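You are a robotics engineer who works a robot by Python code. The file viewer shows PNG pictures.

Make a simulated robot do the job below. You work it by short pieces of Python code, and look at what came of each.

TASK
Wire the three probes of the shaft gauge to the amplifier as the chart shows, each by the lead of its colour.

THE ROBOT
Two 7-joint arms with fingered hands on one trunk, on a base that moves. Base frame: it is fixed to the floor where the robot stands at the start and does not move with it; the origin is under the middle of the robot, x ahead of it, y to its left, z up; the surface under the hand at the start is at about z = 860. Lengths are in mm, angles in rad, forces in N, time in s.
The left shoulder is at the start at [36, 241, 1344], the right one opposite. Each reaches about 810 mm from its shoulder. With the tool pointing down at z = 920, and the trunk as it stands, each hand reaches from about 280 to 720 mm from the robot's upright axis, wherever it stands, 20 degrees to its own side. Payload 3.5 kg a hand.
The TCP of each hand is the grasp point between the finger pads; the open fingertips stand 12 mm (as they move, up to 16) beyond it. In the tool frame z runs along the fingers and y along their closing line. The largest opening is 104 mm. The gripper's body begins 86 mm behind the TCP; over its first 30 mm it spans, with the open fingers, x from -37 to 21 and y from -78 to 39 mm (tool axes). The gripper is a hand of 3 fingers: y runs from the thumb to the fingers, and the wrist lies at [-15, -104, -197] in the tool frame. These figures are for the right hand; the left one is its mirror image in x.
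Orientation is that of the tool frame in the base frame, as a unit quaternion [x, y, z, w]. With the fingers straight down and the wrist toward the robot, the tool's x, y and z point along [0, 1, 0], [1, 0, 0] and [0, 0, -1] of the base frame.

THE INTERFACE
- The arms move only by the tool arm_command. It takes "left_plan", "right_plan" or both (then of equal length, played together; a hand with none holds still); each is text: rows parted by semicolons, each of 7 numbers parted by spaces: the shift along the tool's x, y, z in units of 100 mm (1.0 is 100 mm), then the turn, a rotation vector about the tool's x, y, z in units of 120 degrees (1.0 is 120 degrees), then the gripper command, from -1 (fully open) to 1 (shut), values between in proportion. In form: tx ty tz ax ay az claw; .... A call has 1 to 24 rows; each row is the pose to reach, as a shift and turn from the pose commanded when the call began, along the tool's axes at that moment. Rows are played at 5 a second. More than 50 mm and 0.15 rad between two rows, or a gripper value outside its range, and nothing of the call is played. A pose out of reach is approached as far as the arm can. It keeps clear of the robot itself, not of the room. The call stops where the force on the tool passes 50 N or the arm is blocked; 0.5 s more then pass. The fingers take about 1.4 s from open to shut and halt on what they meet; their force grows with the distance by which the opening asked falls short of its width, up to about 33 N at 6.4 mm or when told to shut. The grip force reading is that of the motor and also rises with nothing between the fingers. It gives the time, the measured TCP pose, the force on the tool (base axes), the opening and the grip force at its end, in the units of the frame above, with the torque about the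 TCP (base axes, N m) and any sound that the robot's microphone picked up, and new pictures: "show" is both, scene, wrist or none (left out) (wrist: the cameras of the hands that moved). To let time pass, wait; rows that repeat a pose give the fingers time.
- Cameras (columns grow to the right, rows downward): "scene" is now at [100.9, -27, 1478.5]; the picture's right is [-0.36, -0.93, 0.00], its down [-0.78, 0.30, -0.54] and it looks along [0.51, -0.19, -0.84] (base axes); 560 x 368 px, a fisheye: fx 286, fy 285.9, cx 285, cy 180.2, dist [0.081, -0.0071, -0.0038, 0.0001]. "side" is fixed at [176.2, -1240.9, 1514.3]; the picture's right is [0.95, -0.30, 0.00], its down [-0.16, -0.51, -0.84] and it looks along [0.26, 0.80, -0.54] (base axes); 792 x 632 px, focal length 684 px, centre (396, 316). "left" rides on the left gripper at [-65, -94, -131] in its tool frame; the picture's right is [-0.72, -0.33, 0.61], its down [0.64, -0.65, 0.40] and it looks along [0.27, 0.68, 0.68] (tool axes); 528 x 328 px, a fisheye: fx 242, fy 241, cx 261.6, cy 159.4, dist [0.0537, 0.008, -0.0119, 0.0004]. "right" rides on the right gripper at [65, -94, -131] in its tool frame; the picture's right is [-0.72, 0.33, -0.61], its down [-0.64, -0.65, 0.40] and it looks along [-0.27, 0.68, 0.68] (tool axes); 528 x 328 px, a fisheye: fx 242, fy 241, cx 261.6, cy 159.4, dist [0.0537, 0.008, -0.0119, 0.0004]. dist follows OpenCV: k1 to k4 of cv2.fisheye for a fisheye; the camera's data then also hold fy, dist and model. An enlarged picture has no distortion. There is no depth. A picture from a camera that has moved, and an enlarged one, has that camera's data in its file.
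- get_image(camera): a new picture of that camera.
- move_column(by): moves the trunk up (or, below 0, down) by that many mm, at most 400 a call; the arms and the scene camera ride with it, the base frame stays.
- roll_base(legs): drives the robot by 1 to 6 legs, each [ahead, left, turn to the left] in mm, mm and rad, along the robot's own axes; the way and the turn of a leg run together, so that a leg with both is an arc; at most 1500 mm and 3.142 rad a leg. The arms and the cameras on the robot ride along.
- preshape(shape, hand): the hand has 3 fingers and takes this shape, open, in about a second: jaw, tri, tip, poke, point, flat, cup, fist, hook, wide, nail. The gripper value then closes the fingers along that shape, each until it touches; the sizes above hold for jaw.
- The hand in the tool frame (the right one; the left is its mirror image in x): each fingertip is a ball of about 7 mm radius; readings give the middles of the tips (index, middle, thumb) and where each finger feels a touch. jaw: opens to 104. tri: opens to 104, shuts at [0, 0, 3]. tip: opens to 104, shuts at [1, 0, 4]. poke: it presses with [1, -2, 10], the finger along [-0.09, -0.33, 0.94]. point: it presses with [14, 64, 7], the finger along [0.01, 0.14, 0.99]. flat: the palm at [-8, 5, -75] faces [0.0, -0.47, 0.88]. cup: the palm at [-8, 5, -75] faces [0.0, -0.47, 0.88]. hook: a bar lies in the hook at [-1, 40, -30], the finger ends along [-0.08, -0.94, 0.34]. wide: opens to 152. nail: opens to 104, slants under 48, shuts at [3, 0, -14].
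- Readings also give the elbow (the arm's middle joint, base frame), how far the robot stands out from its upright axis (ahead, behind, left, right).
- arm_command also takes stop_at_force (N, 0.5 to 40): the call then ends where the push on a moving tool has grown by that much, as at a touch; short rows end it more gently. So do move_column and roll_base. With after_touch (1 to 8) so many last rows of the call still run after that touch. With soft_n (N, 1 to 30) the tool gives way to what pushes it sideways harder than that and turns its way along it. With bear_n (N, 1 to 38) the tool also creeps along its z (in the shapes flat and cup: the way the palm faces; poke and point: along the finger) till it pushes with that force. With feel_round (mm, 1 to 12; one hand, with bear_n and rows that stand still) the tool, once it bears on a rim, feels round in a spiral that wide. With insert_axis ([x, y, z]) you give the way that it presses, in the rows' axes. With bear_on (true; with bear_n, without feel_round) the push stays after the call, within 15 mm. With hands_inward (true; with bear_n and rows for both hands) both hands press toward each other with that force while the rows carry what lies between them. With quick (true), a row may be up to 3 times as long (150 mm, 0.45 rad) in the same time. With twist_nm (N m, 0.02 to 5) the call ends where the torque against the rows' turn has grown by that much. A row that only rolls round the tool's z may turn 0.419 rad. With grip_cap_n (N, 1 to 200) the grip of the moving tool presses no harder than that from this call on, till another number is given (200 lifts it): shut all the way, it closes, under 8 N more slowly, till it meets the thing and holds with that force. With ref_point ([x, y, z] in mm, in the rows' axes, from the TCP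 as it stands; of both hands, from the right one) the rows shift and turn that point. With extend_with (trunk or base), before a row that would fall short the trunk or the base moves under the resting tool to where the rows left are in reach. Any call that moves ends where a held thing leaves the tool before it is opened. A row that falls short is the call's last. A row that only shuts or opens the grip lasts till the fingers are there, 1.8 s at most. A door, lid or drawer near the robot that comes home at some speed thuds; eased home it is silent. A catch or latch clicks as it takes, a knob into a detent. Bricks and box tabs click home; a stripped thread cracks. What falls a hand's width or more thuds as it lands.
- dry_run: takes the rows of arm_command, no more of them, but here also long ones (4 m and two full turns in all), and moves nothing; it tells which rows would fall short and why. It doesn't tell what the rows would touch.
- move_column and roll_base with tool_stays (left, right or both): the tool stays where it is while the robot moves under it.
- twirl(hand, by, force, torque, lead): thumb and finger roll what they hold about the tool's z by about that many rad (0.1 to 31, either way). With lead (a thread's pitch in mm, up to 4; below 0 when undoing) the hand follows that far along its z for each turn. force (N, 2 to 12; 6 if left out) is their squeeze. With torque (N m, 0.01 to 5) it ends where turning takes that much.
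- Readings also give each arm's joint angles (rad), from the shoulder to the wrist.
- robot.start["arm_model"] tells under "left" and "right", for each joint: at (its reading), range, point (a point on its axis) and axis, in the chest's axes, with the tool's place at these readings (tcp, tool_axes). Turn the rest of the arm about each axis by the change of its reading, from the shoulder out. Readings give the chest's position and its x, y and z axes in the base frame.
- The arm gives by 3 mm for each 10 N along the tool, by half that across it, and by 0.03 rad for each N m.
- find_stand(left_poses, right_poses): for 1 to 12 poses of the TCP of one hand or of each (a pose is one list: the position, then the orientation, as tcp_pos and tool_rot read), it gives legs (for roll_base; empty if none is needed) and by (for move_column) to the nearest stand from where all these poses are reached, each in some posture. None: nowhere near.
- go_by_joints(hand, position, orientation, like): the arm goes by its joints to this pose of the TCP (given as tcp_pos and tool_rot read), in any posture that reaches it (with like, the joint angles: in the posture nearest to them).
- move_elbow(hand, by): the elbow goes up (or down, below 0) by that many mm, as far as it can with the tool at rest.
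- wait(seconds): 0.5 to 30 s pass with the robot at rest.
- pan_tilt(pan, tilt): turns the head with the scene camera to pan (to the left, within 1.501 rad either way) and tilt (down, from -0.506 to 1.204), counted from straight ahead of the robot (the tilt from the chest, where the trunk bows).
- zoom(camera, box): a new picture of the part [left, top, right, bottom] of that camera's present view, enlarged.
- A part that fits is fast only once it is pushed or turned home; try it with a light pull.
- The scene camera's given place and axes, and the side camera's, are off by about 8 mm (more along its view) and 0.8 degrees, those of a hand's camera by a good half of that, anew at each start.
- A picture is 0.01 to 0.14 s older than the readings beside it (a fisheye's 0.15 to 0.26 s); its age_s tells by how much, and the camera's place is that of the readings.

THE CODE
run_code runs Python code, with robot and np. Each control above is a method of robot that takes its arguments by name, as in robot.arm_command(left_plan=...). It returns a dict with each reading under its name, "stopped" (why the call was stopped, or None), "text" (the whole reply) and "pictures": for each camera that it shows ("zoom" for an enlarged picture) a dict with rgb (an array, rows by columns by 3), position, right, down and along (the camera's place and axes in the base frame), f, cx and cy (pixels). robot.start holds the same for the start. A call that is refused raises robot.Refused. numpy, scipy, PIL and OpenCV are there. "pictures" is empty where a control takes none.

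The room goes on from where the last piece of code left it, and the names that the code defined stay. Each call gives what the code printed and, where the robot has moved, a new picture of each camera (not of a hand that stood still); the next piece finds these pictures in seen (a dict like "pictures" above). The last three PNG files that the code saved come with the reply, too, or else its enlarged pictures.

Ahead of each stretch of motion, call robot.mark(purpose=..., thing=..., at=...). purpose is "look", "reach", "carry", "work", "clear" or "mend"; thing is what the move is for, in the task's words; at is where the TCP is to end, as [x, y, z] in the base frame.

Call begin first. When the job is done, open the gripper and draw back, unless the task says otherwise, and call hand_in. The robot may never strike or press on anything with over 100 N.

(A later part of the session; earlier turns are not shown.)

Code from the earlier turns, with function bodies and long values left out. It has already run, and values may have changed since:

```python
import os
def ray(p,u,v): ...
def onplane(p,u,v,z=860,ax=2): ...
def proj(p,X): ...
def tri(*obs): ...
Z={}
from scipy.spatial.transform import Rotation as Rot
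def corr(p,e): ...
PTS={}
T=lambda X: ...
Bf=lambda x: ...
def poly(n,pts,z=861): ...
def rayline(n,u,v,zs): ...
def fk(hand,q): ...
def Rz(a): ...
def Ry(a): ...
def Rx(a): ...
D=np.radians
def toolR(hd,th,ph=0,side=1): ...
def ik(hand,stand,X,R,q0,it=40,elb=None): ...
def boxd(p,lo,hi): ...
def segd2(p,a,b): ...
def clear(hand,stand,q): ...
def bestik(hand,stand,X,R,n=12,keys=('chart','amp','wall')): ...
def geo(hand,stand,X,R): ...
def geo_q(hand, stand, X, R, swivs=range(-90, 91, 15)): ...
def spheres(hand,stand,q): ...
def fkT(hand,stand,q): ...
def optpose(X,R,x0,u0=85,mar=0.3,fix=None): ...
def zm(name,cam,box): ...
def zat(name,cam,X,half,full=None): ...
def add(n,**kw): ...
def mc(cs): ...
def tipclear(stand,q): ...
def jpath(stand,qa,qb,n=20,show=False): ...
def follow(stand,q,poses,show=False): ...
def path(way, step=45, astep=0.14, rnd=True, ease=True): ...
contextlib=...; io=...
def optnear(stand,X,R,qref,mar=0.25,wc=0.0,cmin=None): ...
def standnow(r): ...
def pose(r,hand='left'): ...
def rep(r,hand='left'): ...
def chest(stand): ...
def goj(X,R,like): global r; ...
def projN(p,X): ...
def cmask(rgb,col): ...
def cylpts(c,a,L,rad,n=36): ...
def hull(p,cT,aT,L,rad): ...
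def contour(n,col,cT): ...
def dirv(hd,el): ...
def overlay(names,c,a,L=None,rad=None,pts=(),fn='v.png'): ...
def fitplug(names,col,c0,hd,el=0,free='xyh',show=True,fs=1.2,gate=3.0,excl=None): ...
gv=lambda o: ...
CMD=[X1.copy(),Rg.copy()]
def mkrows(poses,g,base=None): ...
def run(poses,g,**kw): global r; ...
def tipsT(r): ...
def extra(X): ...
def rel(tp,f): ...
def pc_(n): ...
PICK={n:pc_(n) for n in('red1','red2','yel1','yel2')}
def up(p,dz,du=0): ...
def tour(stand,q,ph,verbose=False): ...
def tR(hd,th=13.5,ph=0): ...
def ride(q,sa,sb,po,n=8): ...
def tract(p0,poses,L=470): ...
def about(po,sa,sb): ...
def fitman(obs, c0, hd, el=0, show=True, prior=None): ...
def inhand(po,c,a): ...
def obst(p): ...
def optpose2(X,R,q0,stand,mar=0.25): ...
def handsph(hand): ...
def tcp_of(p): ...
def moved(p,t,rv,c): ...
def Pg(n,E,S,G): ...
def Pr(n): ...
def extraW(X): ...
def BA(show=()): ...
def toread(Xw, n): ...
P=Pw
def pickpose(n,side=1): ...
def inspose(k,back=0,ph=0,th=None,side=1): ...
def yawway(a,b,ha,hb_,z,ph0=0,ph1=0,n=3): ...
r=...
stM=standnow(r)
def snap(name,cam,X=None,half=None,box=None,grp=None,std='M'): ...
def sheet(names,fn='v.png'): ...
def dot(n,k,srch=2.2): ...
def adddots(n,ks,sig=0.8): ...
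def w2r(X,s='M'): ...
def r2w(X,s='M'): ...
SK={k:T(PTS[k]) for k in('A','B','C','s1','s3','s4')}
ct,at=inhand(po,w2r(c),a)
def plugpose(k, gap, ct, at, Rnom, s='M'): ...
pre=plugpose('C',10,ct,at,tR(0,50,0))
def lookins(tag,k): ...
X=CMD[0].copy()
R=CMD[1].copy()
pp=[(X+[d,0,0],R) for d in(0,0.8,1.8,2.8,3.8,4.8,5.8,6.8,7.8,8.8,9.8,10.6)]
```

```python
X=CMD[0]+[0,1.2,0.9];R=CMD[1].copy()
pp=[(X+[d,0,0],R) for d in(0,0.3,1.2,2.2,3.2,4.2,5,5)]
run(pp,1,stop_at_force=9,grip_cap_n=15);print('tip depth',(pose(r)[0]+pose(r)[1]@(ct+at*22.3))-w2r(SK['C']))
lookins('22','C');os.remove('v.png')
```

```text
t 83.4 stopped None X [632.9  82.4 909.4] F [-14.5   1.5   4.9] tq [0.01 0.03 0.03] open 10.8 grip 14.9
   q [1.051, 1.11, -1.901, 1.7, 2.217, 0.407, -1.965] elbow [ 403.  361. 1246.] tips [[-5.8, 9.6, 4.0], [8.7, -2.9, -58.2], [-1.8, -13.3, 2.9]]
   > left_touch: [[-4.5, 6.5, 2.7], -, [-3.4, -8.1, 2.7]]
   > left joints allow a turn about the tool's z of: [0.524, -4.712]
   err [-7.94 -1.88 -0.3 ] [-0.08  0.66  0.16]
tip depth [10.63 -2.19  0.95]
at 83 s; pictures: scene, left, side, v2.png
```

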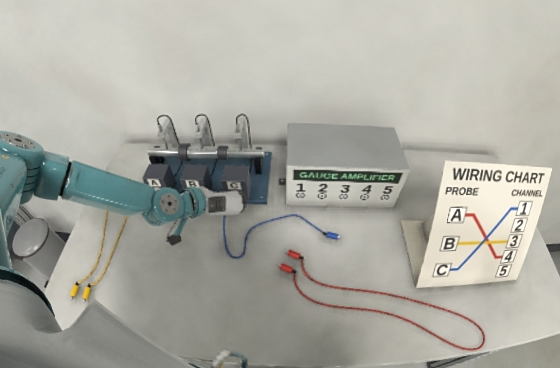

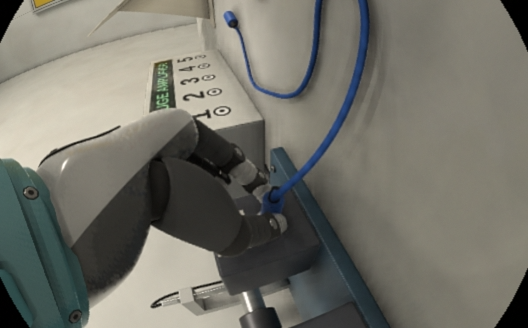

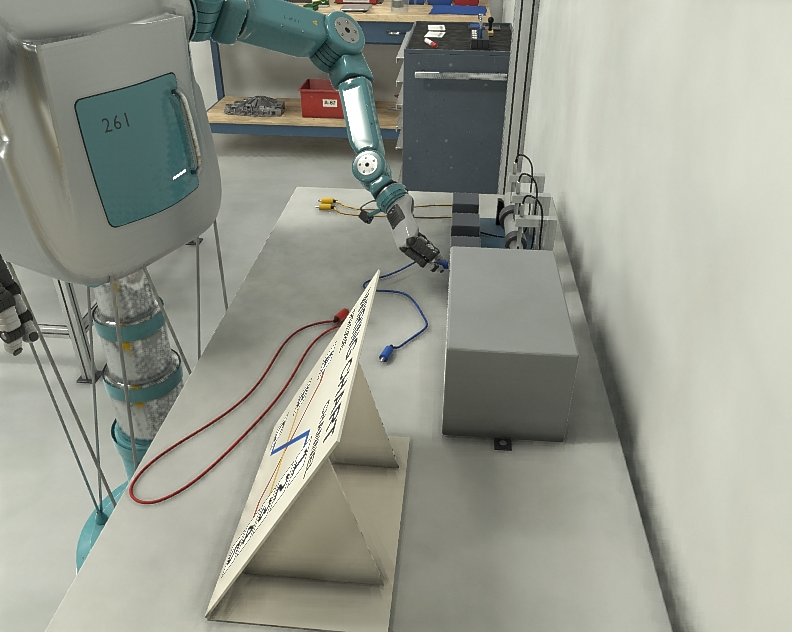

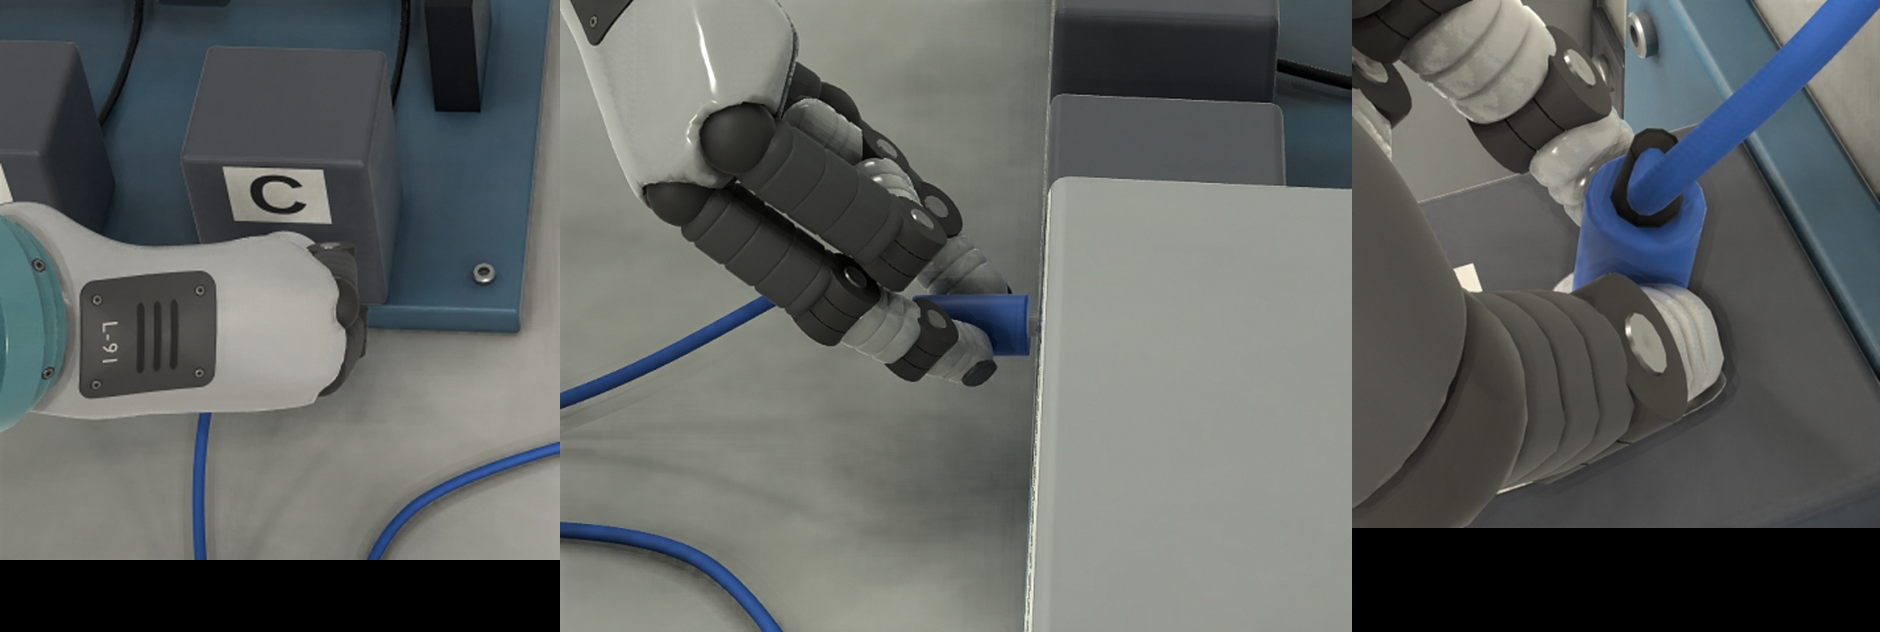

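```python
X=CMD[0]+[0,0.8,1.5];R=CMD[1].copy()
pp=[(X+[d,0,0],R) for d in(0.5,1.5,2.5,3.5,4.3,5,5,5)]
run(pp,1,stop_at_force=8);print('tip depth',(pose(r)[0]+pose(r)[1]@(ct+at*22.3))-w2r(SK['C']))
lookins('23','C');os.remove('v.png')
```

```text
t 85.2 stopped None X [635.6  83.5 910.5] F [-16.2  -0.5   2.7] tq [0.05 0.07 0.01] open 10.8 grip 15.2
   q [1.058, 1.11, -1.897, 1.695, 2.218, 0.391, -1.962] elbow [ 404.  360. 1248.] tips [[-5.6, 10.8, 3.3], [8.7, -2.9, -58.2], [-4.4, -13.1, 2.9]]
   > left_mean force: [-14.85, 6.76, 3.55]
   > left_touch: [[-4.4, 6.9, 4.0], -, [-4.1, -8.1, 3.4]]
   > left joints allow a turn about the tool's z of: [0.524, -4.712]
   > heard: snap
   err [-10.26  -1.56  -0.7 ] [-0.08  0.66 -0.09]
tip depth [13.31 -1.18  2.05]
at 85 s; pictures: scene, side, v2.png
```

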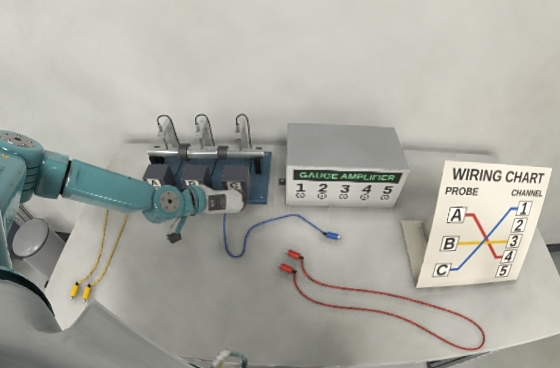

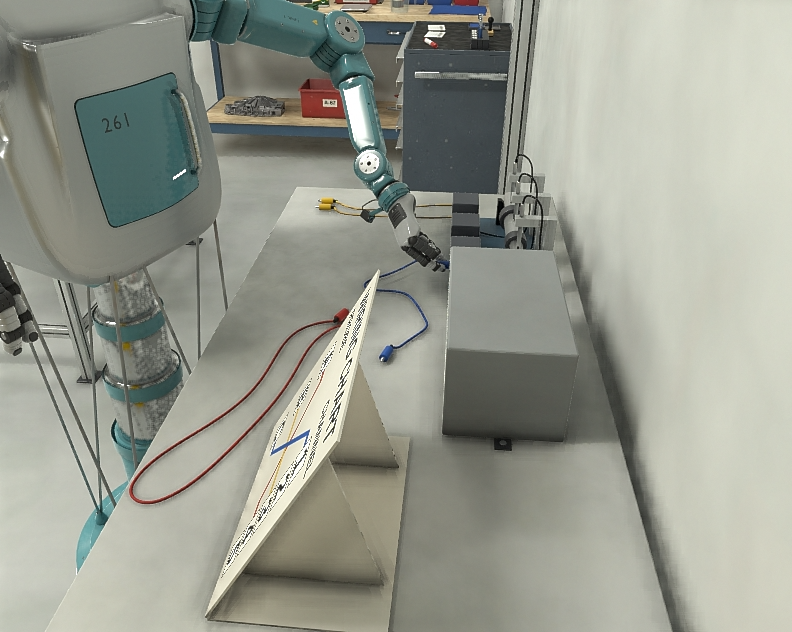

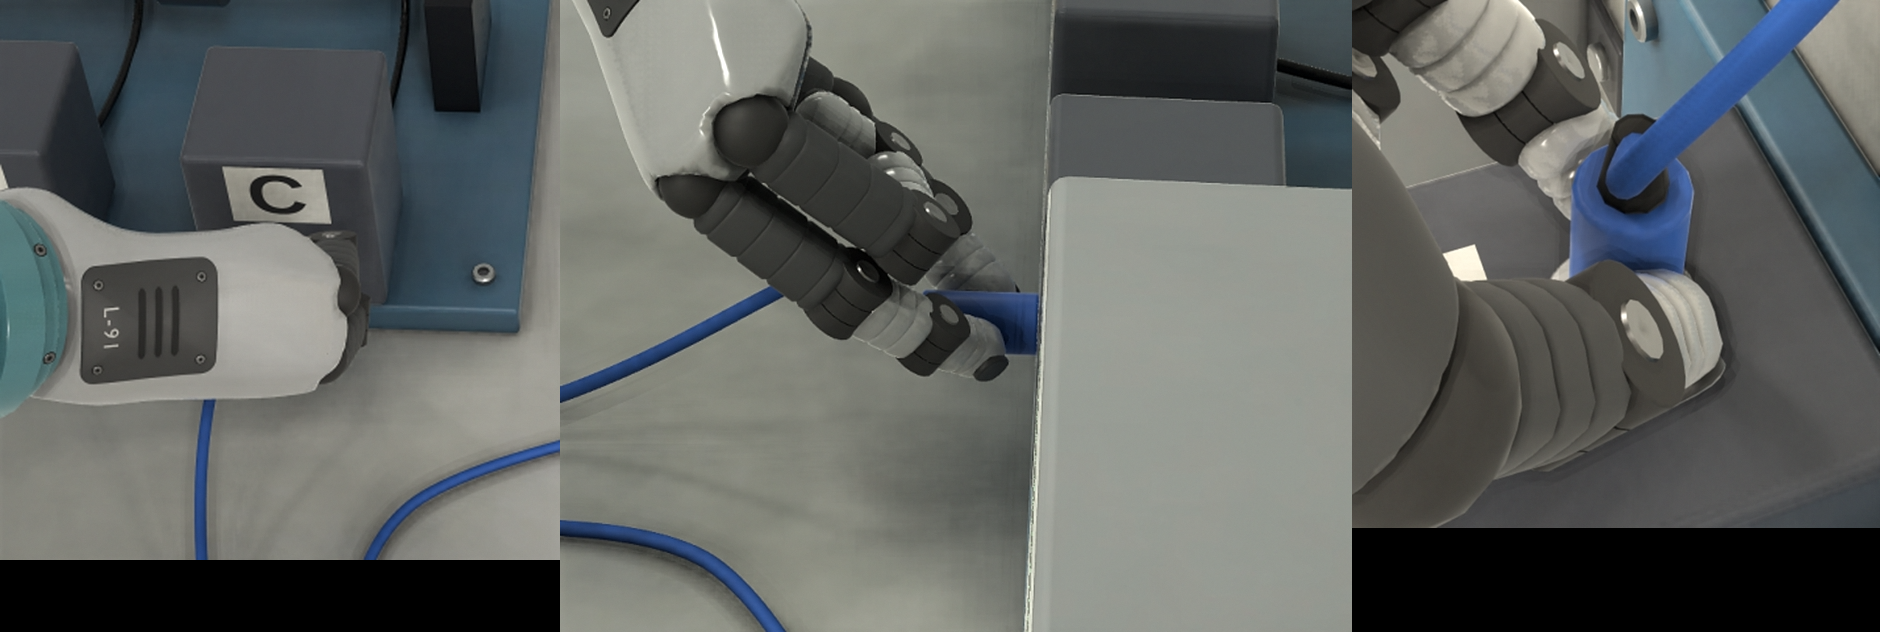

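```python
Xm,Rm=pose(r);R=CMD[1].copy();Xc=CMD[0].copy()
Xt=np.array([Xm[0]-4.5,Xm[1],Xm[2]-0.7])
run([(Xc+(Xt-Xc)*t,R) for t in(.35,.65,.85,1,1,1)],1,grip_cap_n=11)
lookins('24','C');os.remove('v.png')
```

```text
t 86.8 stopped None X [634.   84.  909.6] F [3.3 1.3 1. ] tq [-0.02 -0.01 -0.04] open 9.1 grip 10.7
   q [1.049, 1.114, -1.902, 1.716, 2.224, 0.429, -1.981] elbow [ 402.  364. 1248.] tips [[-1.4, 12.0, 3.4], [8.7, -2.9, -58.2], [-2.2, -13.1, 3.3]]
   > left_mean force: [3.3, -0.34, 0.87]
   > left_touch: [[-1.2, 7.5, 4.6], -, [-3.3, -7.5, 2.6]]
   > left joints allow a turn about the tool's z of: [0.524, -4.538]
   err [ 2.88  0.51 -0.2 ] [-0.03 -0.06  0.38]
at 87 s; pictures: scene, side, v2.png
```

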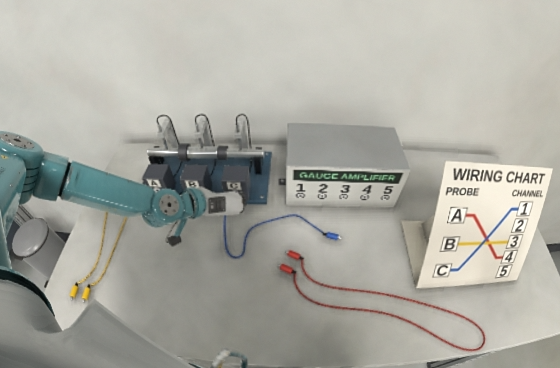

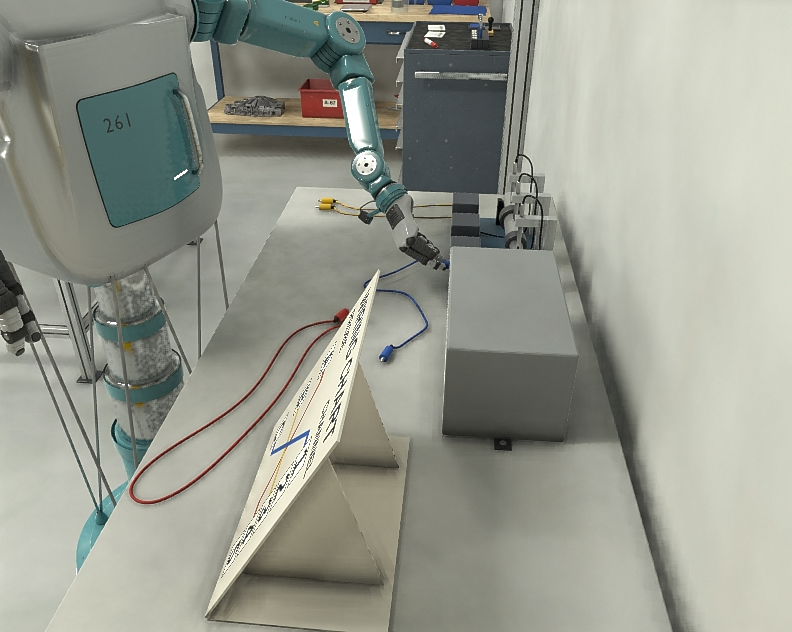

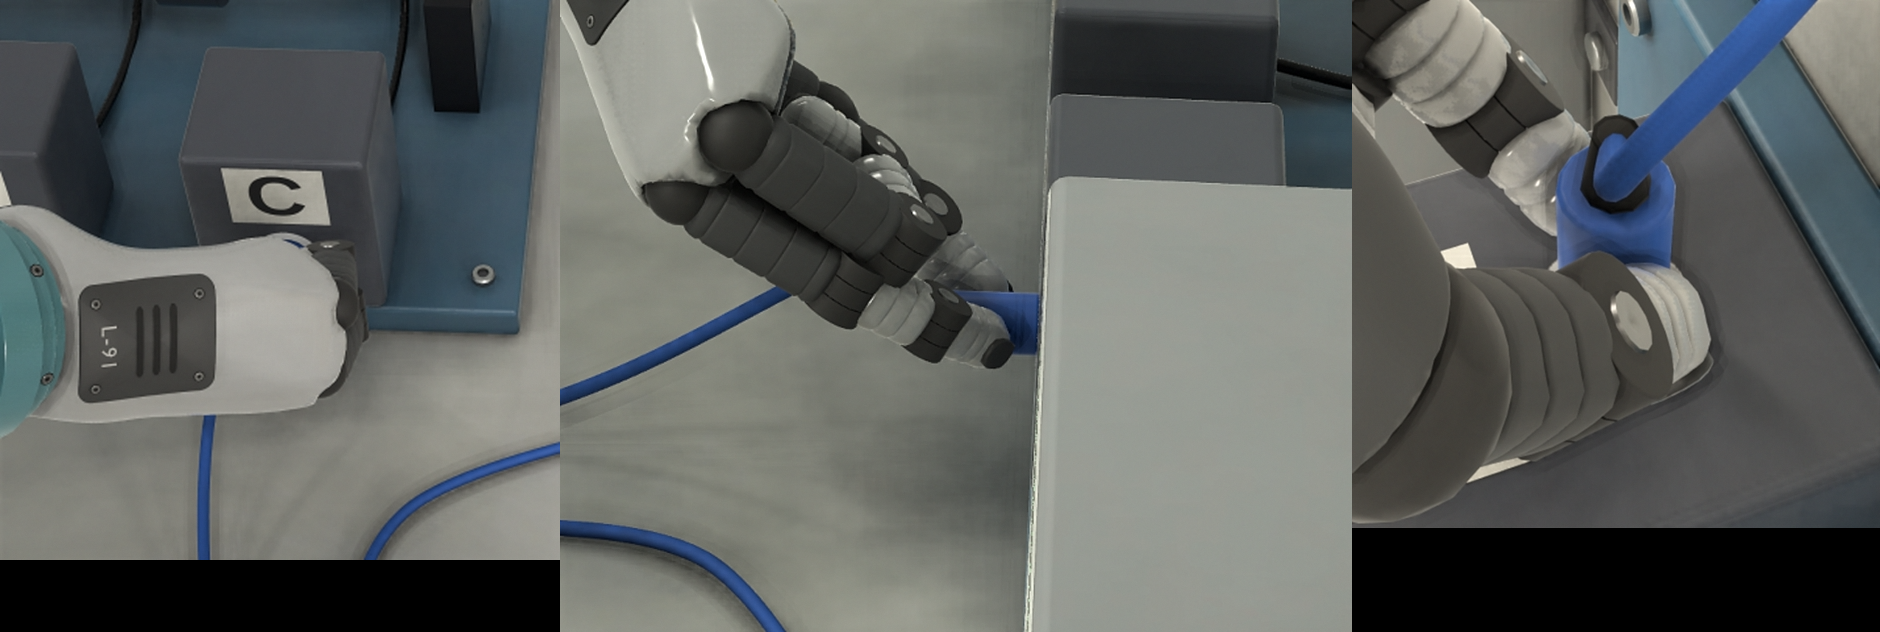

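```python
snap('m25_b','scene',box=[305,210,357,262]);snap('side25_b','side',box=[350,315,430,385]);snap('m25_r','scene',box=[262,235,322,290])
snap('m25_s','scene',box=[275,165,405,215]);adddots('m25_s',[])
sheet(['m25_b','side25_b','m25_r'])
print([ (k,np.round(np.array(dot('m25_s',k)[0])-proj(P('m25_s'),PTS[k]),1)) for k in('s1','s3','s5')])
```

```text
[('s1', array([3. , 0.5])), ('s3', array([3.4, 0.5])), ('s5', array([3.2, 0.5]))]
at 87 s; pictures: v.png
```

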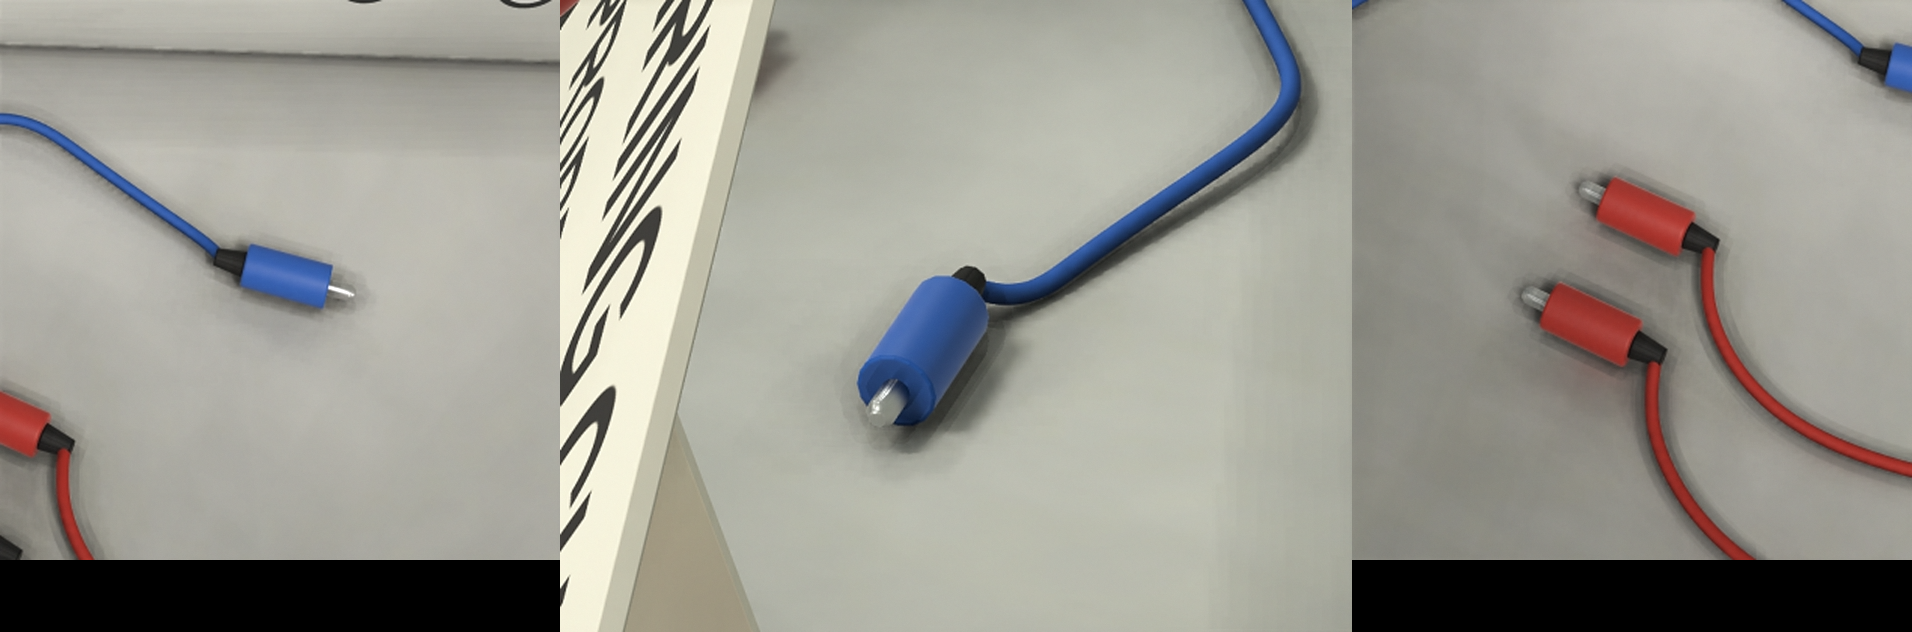

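```python
def fixscene(ref,ks,names):
    p=P(ref);a=[];b=[]
    for k in ks:
        uv,ar=dot(ref,k,3.0)
        if 10<ar<40: a.append(ray(p,*uv)[1]);d=PTS[k]-p['position'];b.append(d/np.linalg.norm(d))
    rv=np.mean([np.cross(x,y) for x,y in zip(a,b)],0);print('scene fix deg',np.degrees(rv).round(2),len(a))
    for n in set(names)|{ref}: Z[n]=moved(Z[n],np.zeros(3),rv,Z[n]['position'])
fixscene('m25_s',['s1','s2','s3','s4','s5'],['m25_b','m25_r'])
c0=T(onplane(P('m25_b'),287,276,868));print(c0)
fb=fitplug(['m25_b','side25_b'],'blue',c0,D(-105),0,free='xyzhe',excl={'side25_b':lambda u,v:(u<420)|(v>310)})
for nm,uv in(('red1',(294,217)),('red2',(238,325))):
    f=fitplug(['m25_r'],'red',T(onplane(P('m25_r'),*uv,868)),D(66),free='xyh',show=False);PICK[nm]=(f[:3],f[3])
```

```text
scene fix deg [0.03 0.01 0.02] 5
[ 552.21 -167.15  868.  ]
fit [552.72, -166.09, 867.95] hd,el [-105.2   -0.1] L,r [28.0, 7.5] med 0.78 555
fit [498.08, -72.39, 868.0] hd,el [65.6  0. ] L,r [28.0, 7.5] med 0.44 235
fit [461.89, -56.15, 868.0] hd,el [65.4  0. ] L,r [28.0, 7.5] med 0.29 241
at 87 s; pictures: v.png
```

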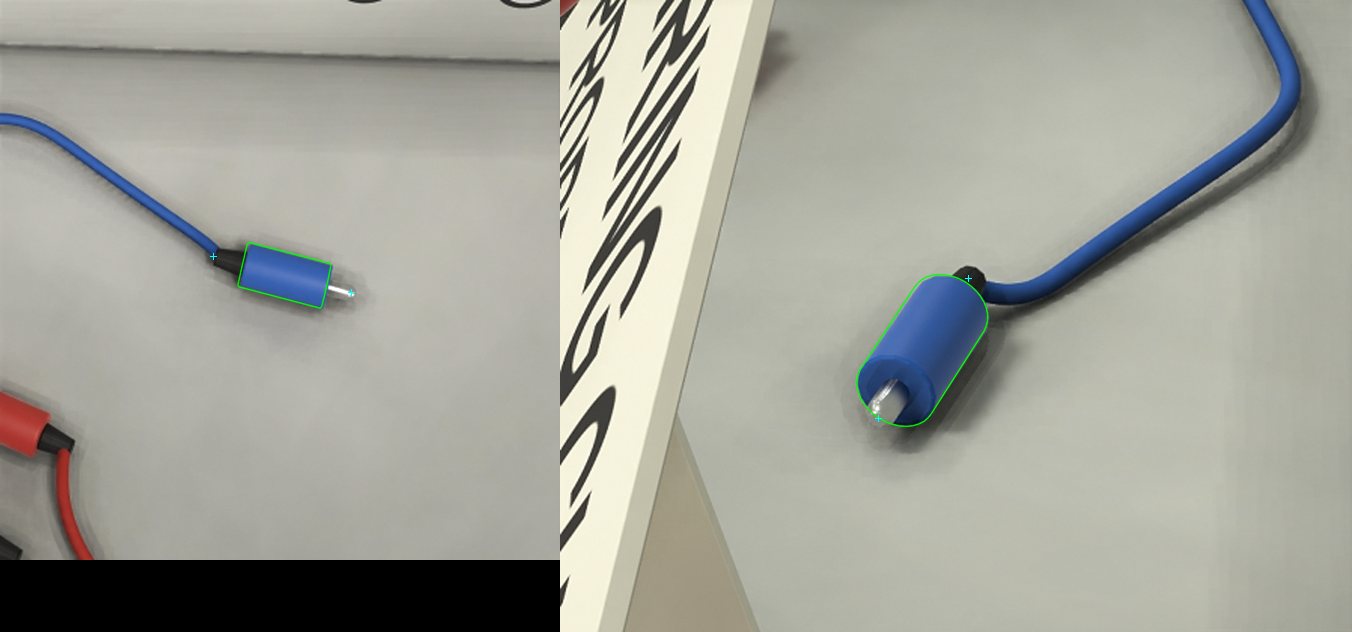

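```python
print([ (k,np.round(np.array(dot('m25_s',k)[0])-proj(P('m25_s'),PTS[k]),1)) for k in('s1','s2','s3','s4','s5')],Z['m25_s']['f'])
p=P('m25_s');uv=dot('m25_s','s1')[0];d=PTS['s1']-p['position'];print(ray(p,*uv)[1]*1000,d/np.linalg.norm(d)*1000,p.get('model'))
```

```text
[('s1', array([2.3, 0.9])), ('s2', array([3. , 0.9])), ('s3', array([2.6, 0.9])), ('s4', array([2.2, 1. ])), ('s5', array([2.4, 0.8]))] 1175.8
[ 567.63 -279.08 -774.54] [ 568.92 -277.51 -774.16] None
at 87 s; pictures: none, as the robot has not moved
```

```python
def fixscene(ref,ks,names):
    for it in range(2):
        p=P(ref);rv=[]
        for k in ks:
            uv,ar=dot(ref,k,1.6);d=PTS[k]-p['position']
            if 15<ar<32: rv.append(np.cross(ray(p,*uv)[1],d/np.linalg.norm(d)))
        rv=np.median(rv,0)
        for n in set(names)|{ref}: Z[n]=moved(Z[n],np.zeros(3),rv,Z[n]['position'])
    print('scene residuals',[np.round(np.array(dot(ref,k,1.6)[0])-proj(P(ref),PTS[k]),1).tolist() for k in ks])
fixscene('m25_s',['s1','s2','s3','s4','s5'],['m25_b','m25_r'])
fb=fitplug(['m25_b','side25_b'],'blue',fb[:3],fb[3],0,free='xyzh',excl={'side25_b':lambda u,v:(u<420)|(v>310)},show=False)
for nm,uv in(('red1',(294,217)),('red2',(238,325))):
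    f=fitplug(['m25_r'],'red',T(onplane(P('m25_r'),*uv,868)),D(66),free='xyh',show=False);PICK[nm]=(f[:3],f[3])
PICK['blu2']=(np.r_[fb[:2],868],fb[3])
PC=np.array([-0.8,-0.5,3.5])   # pinch centre in the tool frame
def pickpose(n,side=1,th=45,dz=1.3,s=-3):
    c,h=PICK[n];R=toolR(h,D(th),0,side);return w2r(c+Rz(h)@[s,0,dz])-R@PC,R
def inspose(k,back=0,ph=0,th=45,side=1): R=toolR(0,D(th),D(ph),side);return w2r(SK[k]+[-17-back,0,1])-R@PC,R
stM=standnow(r);q=np.array(r['left_joint angles']);cur=pose(r)
pk=pickpose('blu2',-1);hb2=np.degrees(PICK['blu2'][1])+180
for dz in(0,-30):
    s_=(stM[0],stM[1],stM[2],stM[3]+dz);q0,_=ik('left',s_,*cur,q)
    w1=[cur,(cur[0]+[-30,0,45],cur[1]),(np.array([550,-30,990.]),tR(35,5)),up(pk,45),pk]
    q1,c,m=follow(s_,q0,path(w1));print('pick',q1,c,m,fkT('left',s_,q1)[2][3].round())
    for ph in(0,25):
        b=inspose('s1',40,ph,45,-1)
        w2=[pk,up(pk,50),(np.array([555,-120,925.]),tR((hb2+180)/2,-45)),b,inspose('s1',0,ph,45,-1)]
        q2,c,m=follow(s_,q1,path(w2));print('  ins',ph,q2,c,m,fkT('left',s_,q2)[2][3].round())
```

```text
scene residuals [[-0.0, -0.0], [0.7, -0.0], [0.3, -0.0], [-0.3, 0.1], [-0.2, -0.1]]
fit [553.0, -165.58, 867.63] hd,el [-106.3    0. ] L,r [28.0, 7.5] med 0.51 559
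fit [498.63, -71.1, 868.0] hd,el [65.7  0. ] L,r [28.0, 7.5] med 0.43 234
fit [462.41, -54.89, 868.0] hd,el [65.5  0. ] L,r [28.0, 7.5] med 0.29 241
False [581.  35. 970.] [ 1.73  0.96 -2.54  2.05  2.83  0.65 -1.83] 350 77 [ 447.  320. 1338.]
False [574.  20. 975.] [ 1.73  0.94 -2.54  2.05  2.83  0.62 -1.69] 337 74 [ 450.  314. 1340.]
False [566.   4. 979.] [ 1.75  0.91 -2.54  2.04  2.83  0.58 -1.54] 324 72 [ 453.  308. 1343.]
False [560. -11. 982.] [ 1.76  0.88 -2.54  2.    2.83  0.51 -1.37] 311 70 [ 458.  299. 1347.]
False [556. -27. 981.] [ 1.77  0.83 -2.54  1.94  2.83  0.41 -1.18] 298 66 [ 464.  285. 1350.]
False [553. -43. 978.] [ 1.77  0.78 -2.54  1.9   2.83  0.36 -1.  ] 285 61 [ 469.  271. 1352.]
False [552. -58. 973.] [ 1.76  0.72 -2.54  1.86  2.83  0.35 -0.84] 274 57 [ 474.  255. 1351.]
False [552. -74. 965.] [ 1.74  0.67 -2.54  1.83  2.83  0.36 -0.67] 263 55 [ 479.  239. 1348.]
False [552. -89. 956.] [ 1.72  0.61 -2.54  1.79  2.83  0.39 -0.51] 253 53 [ 482.  221. 1343.]
pick [ 1.1   0.54 -2.01  1.36  2.47  0.35  0.  ] {'chart': 222, 'amp': 44, 'wall': 280, 'gauge': 33, 'table': 99} 0.03 [ 448.  209. 1197.]
False [ 555. -145.  923.] [ 1.42  0.47 -2.41  1.7   2.83  0.89  0.16] 227 42 [ 477.  182. 1266.]
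False [ 555. -139.  923.] [ 0.74  0.71 -1.5   1.74  2.83  0.95 -0.55] 255 38 [ 398.  273. 1152.]
  ins 0 [ 0.61 -0.2  -0.59  0.84  2.36  1.65 -0.3 ] {'chart': 123, 'amp': 24, 'wall': 271, 'gauge': 87, 'table': 120} 0.03 [ 320.   33. 1107.]
False [ 555. -144.  923.] [ 1.42  0.52 -2.4   1.71  2.83  0.92  0.12] 244 29 [ 477.  195. 1267.]
False [ 555. -138.  923.] [ 0.56  0.65 -1.26  1.75  2.83  0.94 -0.73] 244 45 [ 368.  269. 1122.]
  ins 25 [ 0.47  0.02 -0.62  1.3   2.71  1.56 -0.2 ] {'chart': 189, 'amp': 24, 'wall': 271, 'gauge': 82, 'table': 121} 0.03 [ 315.  106. 1075.]
False [588.  50. 965.] [ 1.78  1.06 -2.54  2.11  2.83  0.63 -2.02] 365 83 [ 430.  346. 1314.]
False [581.  35. 970.] [ 1.79  1.03 -2.54  2.11  2.83  0.63 -1.88] 351 79 [ 435.  339. 1316.]
False [574.  20. 975.] [ 1.8   1.   -2.54  2.11  2.83  0.61 -1.73] 338 75 [ 439.  332. 1319.]
False [566.   4. 979.] [ 1.81  0.98 -2.54  2.1   2.83  0.57 -1.57] 325 73 [ 444.  325. 1322.]
False [560. -11. 982.] [ 1.82  0.94 -2.54  2.06  2.83  0.49 -1.39] 312 70 [ 449.  315. 1327.]
False [556. -27. 981.] [ 1.83  0.88 -2.54  1.99  2.83  0.37 -1.19] 298 65 [ 456.  300. 1332.]
False [553. -43. 978.] [ 1.84  0.82 -2.54  1.94  2.83  0.32 -1.01] 286 59 [ 463.  285. 1335.]
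False [552. -58. 973.] [ 1.83  0.77 -2.54  1.91  2.83  0.31 -0.84] 274 56 [ 469.  269. 1336.]
False [552. -74. 965.] [ 1.81  0.71 -2.54  1.88  2.83  0.33 -0.68] 264 53 [ 474.  253. 1334.]
False [552. -89. 956.] [ 1.79  0.65 -2.54  1.84  2.83  0.36 -0.52] 254 51 [ 479.  235. 1330.]
False [ 553. -105.  947.] [ 1.76  0.6  -2.54  1.81  2.83  0.4  -0.36] 245 51 [ 482.  218. 1324.]
pick [ 1.24  0.57 -2.13  1.48  2.57  0.41 -0.  ] {'chart': 222, 'amp': 44, 'wall': 280, 'gauge': 33, 'table': 99} 0.03 [ 462.  210. 1198.]
False [ 555. -145.  923.] [ 1.56  0.43 -2.54  1.78  2.83  0.91  0.29] 225 46 [ 484.  169. 1271.]
False [ 555. -139.  923.] [ 0.42  0.71 -1.03  1.84  2.83  0.91 -0.9 ] 272 28 [ 346.  297. 1088.]
False [ 555. -134.  924.] [ 0.1   0.2  -0.51  1.86  2.83  0.95 -1.51] 220 54 [ 239.  197. 1014.]
  ins 0 [ 0.51 -0.36 -0.23  0.99  1.97  1.56 -0.51] {'chart': 123, 'amp': 24, 'wall': 271, 'gauge': 85, 'table': 95} 0.03 [ 282.   10. 1073.]
False [ 555. -144.  923.] [ 1.55  0.43 -2.54  1.79  2.83  0.93  0.29] 226 47 [ 484.  170. 1270.]
False [ 555. -138.  923.] [ 0.57  0.73 -1.28  1.86  2.83  1.05 -0.72] 263 43 [ 371.  290. 1105.]
  ins 25 [ 0.35 -0.26 -0.23  1.4   2.34  1.46 -0.53] {'chart': 189, 'amp': 24, 'wall': 271, 'gauge': 82, 'table': 96} 0.03 [ 260.   51. 1042.]
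at 87 s; pictures: none, as the robot has not moved
```

```python
ret=(cur[0]+[-45,0,55],cur[1]);qr,_,_=follow(stM,q,path([cur,ret]));print(qr)
def pathlen(stand,qa,qb):
    X=np.array([fkT('left',stand,qa+t*(qb-qa))[0] for t in np.linspace(0,1,30)]);return round(np.linalg.norm(np.diff(X,axis=0),axis=1).sum()),X[:,2].min().round()
pre=up(pk,45)
for qref in([0.6,0.3,-1.0,1.5,-0.2,-0.8,1.9],[0.3,0.1,-0.5,1.5,-0.5,-0.8,1.7],[0.9,0.5,-1.5,1.5,0.0,-0.6,2.3],[1.1,0.54,-2.01,1.4,2.47,0.35,0.]):
    qp,ok=optnear(stM,*pre,np.array(qref));print(ok,qp,fkT('left',stM,qp)[2][3].round(),jpath(stM,qr,qp,30),pathlen(stM,qr,qp))
    q1,c,m=follow(stM,qp,path([pre,pk]))
    for ph in(15,35):
        b=inspose('s1',40,ph,45,-1)
        w2=[pk,up(pk,50),(np.array([555,-120,925.]),tR((hb2+180)/2,-45,-ph/2)),b,inspose('s1',0,ph,45,-1)]
        with contextlib.redirect_stdout(io.StringIO()) as f: q2,c,m=follow(stM,q1,path(w2))
        print('  ins',ph,f.getvalue().count('False'),q2,c,m,fkT('left',stM,q2)[2][3].round())
```

```text
[ 1.19  1.26 -2.01  2.03  2.49  0.52 -2.27]
True [ 0.77  0.66 -1.36  1.54  0.25 -0.35  1.81] [ 406.  257. 1154.] ({'chart': 211, 'amp': 44, 'wall': 291, 'gauge': 71, 'table': 144}, {'chart': 201, 'amp': 60, 'wall': 289, 'gauge': 46, 'table': 37}) (298, np.float64(916.0))
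  ins 15 0 [ 0.48 -0.13 -0.5   1.15 -0.69 -1.57  2.82] {'chart': 162, 'amp': 24, 'wall': 271, 'gauge': 83, 'table': 121} 0.18 [ 302.   67. 1081.]
  ins 35 0 [ 0.33 -0.08 -0.36  1.42 -0.51 -1.39  2.81] {'chart': 181, 'amp': 24, 'wall': 271, 'gauge': 81, 'table': 114} 0.19 [ 274.   98. 1060.]
True [ 0.61  0.62 -1.12  1.54  0.45 -0.4   1.44] [ 381.  257. 1128.] ({'chart': 197, 'amp': 44, 'wall': 291, 'gauge': 71, 'table': 144}, {'chart': 189, 'amp': 60, 'wall': 289, 'gauge': 46, 'table': 37}) (300, np.float64(916.0))
  ins 15 0 [ 0.41 -0.31 -0.2   1.15 -0.99 -1.41  2.68] {'chart': 162, 'amp': 24, 'wall': 271, 'gauge': 83, 'table': 121} 0.08 [ 266.   31. 1084.]
  ins 35 0 [ 0.28 -0.33 -0.05  1.42 -0.75 -1.23  2.58] {'chart': 181, 'amp': 24, 'wall': 271, 'gauge': 81, 'table': 114} 0.05 [ 235.   44. 1070.]
True [ 0.93  0.67 -1.6   1.54 -0.01 -0.33  2.22] [ 427.  251. 1180.] ({'chart': 218, 'amp': 44, 'wall': 291, 'gauge': 71, 'table': 144}, {'chart': 205, 'amp': 60, 'wall': 289, 'gauge': 46, 'table': 32}) (309, np.float64(909.0))
  ins 15 0 [ 0.57  0.   -0.76  1.15 -0.43 -1.66  2.96] {'chart': 162, 'amp': 24, 'wall': 271, 'gauge': 83, 'table': 121} 0.03 [ 335.   89. 1091.]
  ins 35 0 [ 0.4   0.06 -0.55  1.42 -0.35 -1.46  2.96] {'chart': 181, 'amp': 24, 'wall': 271, 'gauge': 81, 'table': 114} 0.03 [ 303.  125. 1066.]
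True [ 1.31  0.57 -2.18  1.54  2.61  0.43 -0.  ] [ 468.  211. 1244.] ({'chart': 218, 'amp': 44, 'wall': 291, 'gauge': 71, 'table': 144}, {'chart': 205, 'amp': 49, 'wall': 289, 'gauge': 43, 'table': 29}) (257, np.float64(909.0))
  ins 15 1 [ 0.54 -0.03 -0.68  1.15  2.63  1.64 -0.22] {'chart': 162, 'amp': 24, 'wall': 271, 'gauge': 83, 'table': 121} 0.03 [ 325.   83. 1087.]
  ins 35 1 [ 0.42  0.1  -0.6   1.42  2.83  1.48 -0.14] {'chart': 181, 'amp': 24, 'wall': 271, 'gauge': 81, 'table': 114} 0.03 [ 312.  132. 1069.]
at 87 s; pictures: none, as the robot has not moved
```

```python
robot.mark(purpose='clear',thing='blue plug in probe C',at=Bf(ret[0]).round().tolist())
Xm=pose(r)[0];R=CMD[1].copy();X0=np.array([Xm[0]-0.5,CMD[0][1],CMD[0][2]])
pp=[(X0,R),(X0,R),(X0+[-1,0,2],R)]+path([(X0+[-1,0,2],R),(X0+[-12,0,28],R),(ret[0],R)],step=22)
run(pp,gv(28))
snap('m26_c','scene',SK['C']+[-15,0,0],30);snap('side26','side',SK['C']+[-20,0,0],40);sheet(['m26_c','side26'])
qr=np.array(r['left_joint angles']);qp,ok=optnear(stM,*pre,np.array([0.68,0.55,-1.2,1.5,0.1,-0.5,1.8]));print(ok,qp,jpath(stM,qr,qp,30),pathlen(stM,qr,qp))
```

```text
t 88.8 stopped None X [588.4  83.  963.3] F [ 1.  -0.5  0.4] tq [-0.01  0.01 -0.01] open 24.5 grip 0.0
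   q [1.194, 1.269, -2.009, 2.037, 2.487, 0.517, -2.276] elbow [ 382.  393. 1282.] tips [[-0.1, 21.8, 4.0], [8.3, -3.9, -47.0], [1.0, -22.7, 4.6]]
   > left joints allow a turn about the tool's z of: [0.349, -4.538]
   err [-0.56 -1.04 -1.3 ] [-0.11  0.03  0.22]
True [ 0.75  0.66 -1.33  1.54  0.27 -0.35  1.77] ({'chart': 209, 'amp': 44, 'wall': 291, 'gauge': 74, 'table': 144}, {'chart': 200, 'amp': 60, 'wall': 291, 'gauge': 48, 'table': 37}) (298, np.float64(916.0))
at 89 s; pictures: scene, left, side, v.png
```

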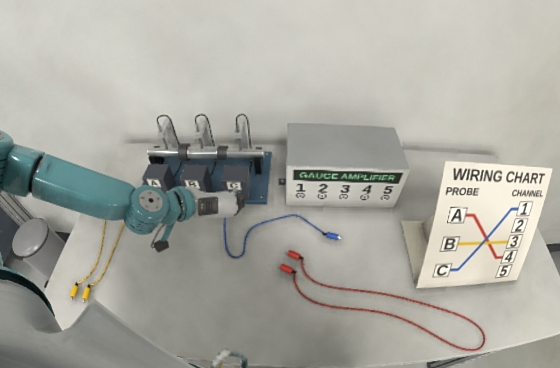

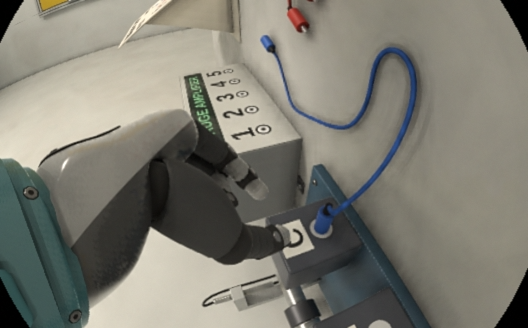

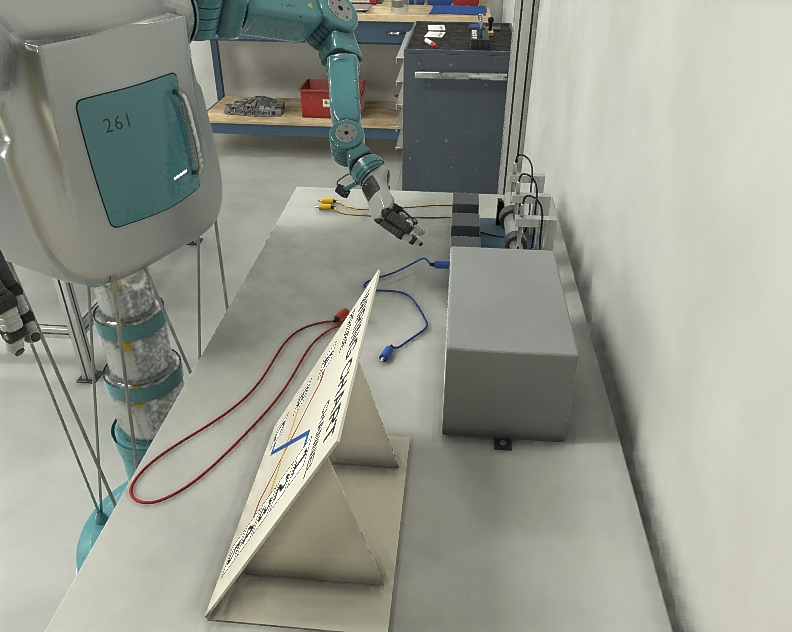

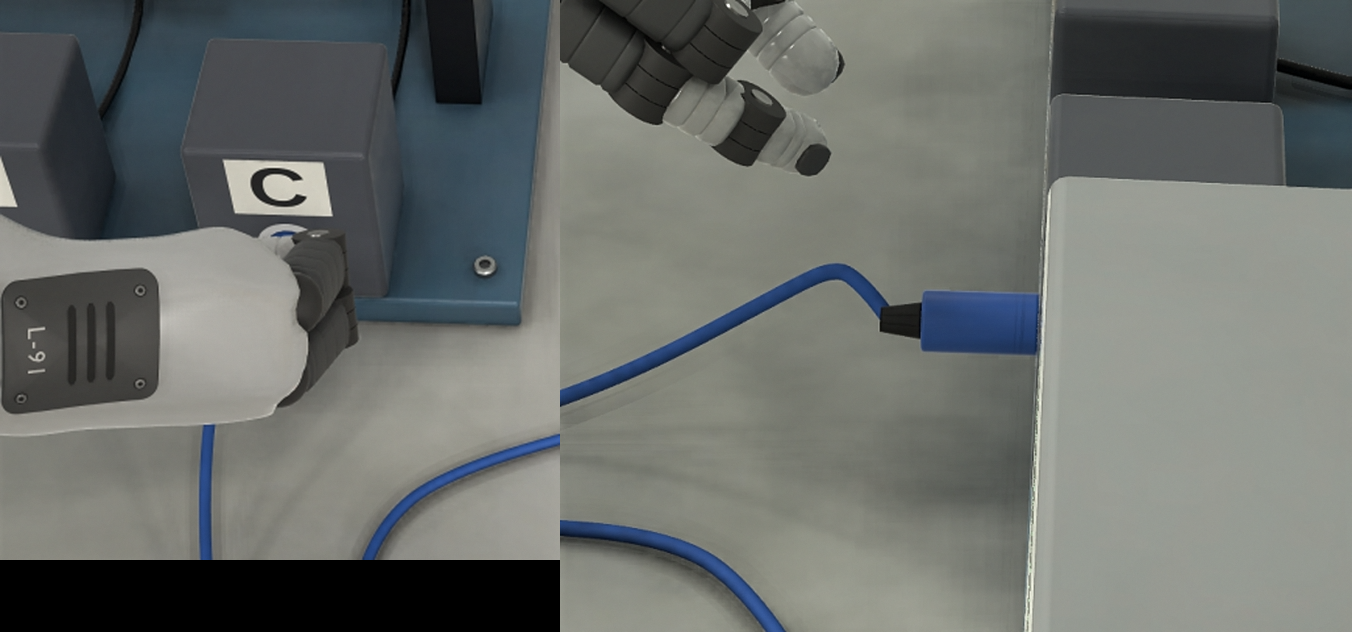

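```python
robot.mark(purpose='reach',thing='blue lead, second plug',at=Bf(pk[0]).round().tolist())
pre=up(pk,35);qp,ok=optnear(stM,*pre,np.array([0.68,0.55,-1.2,1.5,0.1,-0.5,1.8]));print(ok,jpath(stM,qr,qp,30),pathlen(stM,qr,qp))
goj(*pre,qp);CMD[:]=[pre[0].copy(),pre[1].copy()];print(pose(r)[0]-pre[0])
def lookpick(tag,n,col,excl=None,use=None):
    c,h=PICK[n];nm='l%s_p'%tag;snap(nm,'left',(c+pose(r)[0])/2,60);snap('side%s'%tag,'side',c+[0,0,12],45)
    f=fitplug([nm],col,c,h,free='xyh',show=False,excl={nm:excl} if excl else None)
    overlay([nm,'side%s'%tag],f[:3],dirv(f[3],0),pts=[r2w(t) for t in tipsT(r)[[0,2]]]);return f
f=lookpick('27','blu2','blue')
```

```text
True ({'chart': 211, 'amp': 44, 'wall': 291, 'gauge': 74, 'table': 134}, {'chart': 202, 'amp': 60, 'wall': 291, 'gauge': 48, 'table': 27}) (296, np.float64(906.0))
t 93.5 stopped None X [ 555.4 -157.2  906. ] F [ 0.5 -0.5 -0.1] tq [-0.01 -0.   -0.01] open 24.5 grip 0.1
   q [0.698, 0.642, -1.271, 1.517, 0.298, -0.353, 1.688] elbow [ 397.  255. 1140.] tips [[-0.1, 21.8, 4.0], [8.3, -3.9, -47.0], [1.0, -22.7, 4.6]]
[ 0.21  0.28 -0.21]
fit [551.95, -166.39, 868.0] hd,el [-105.5    0. ] L,r [28.0, 7.5] med 0.36 70
at 93 s; pictures: scene, left, side, v.png
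```

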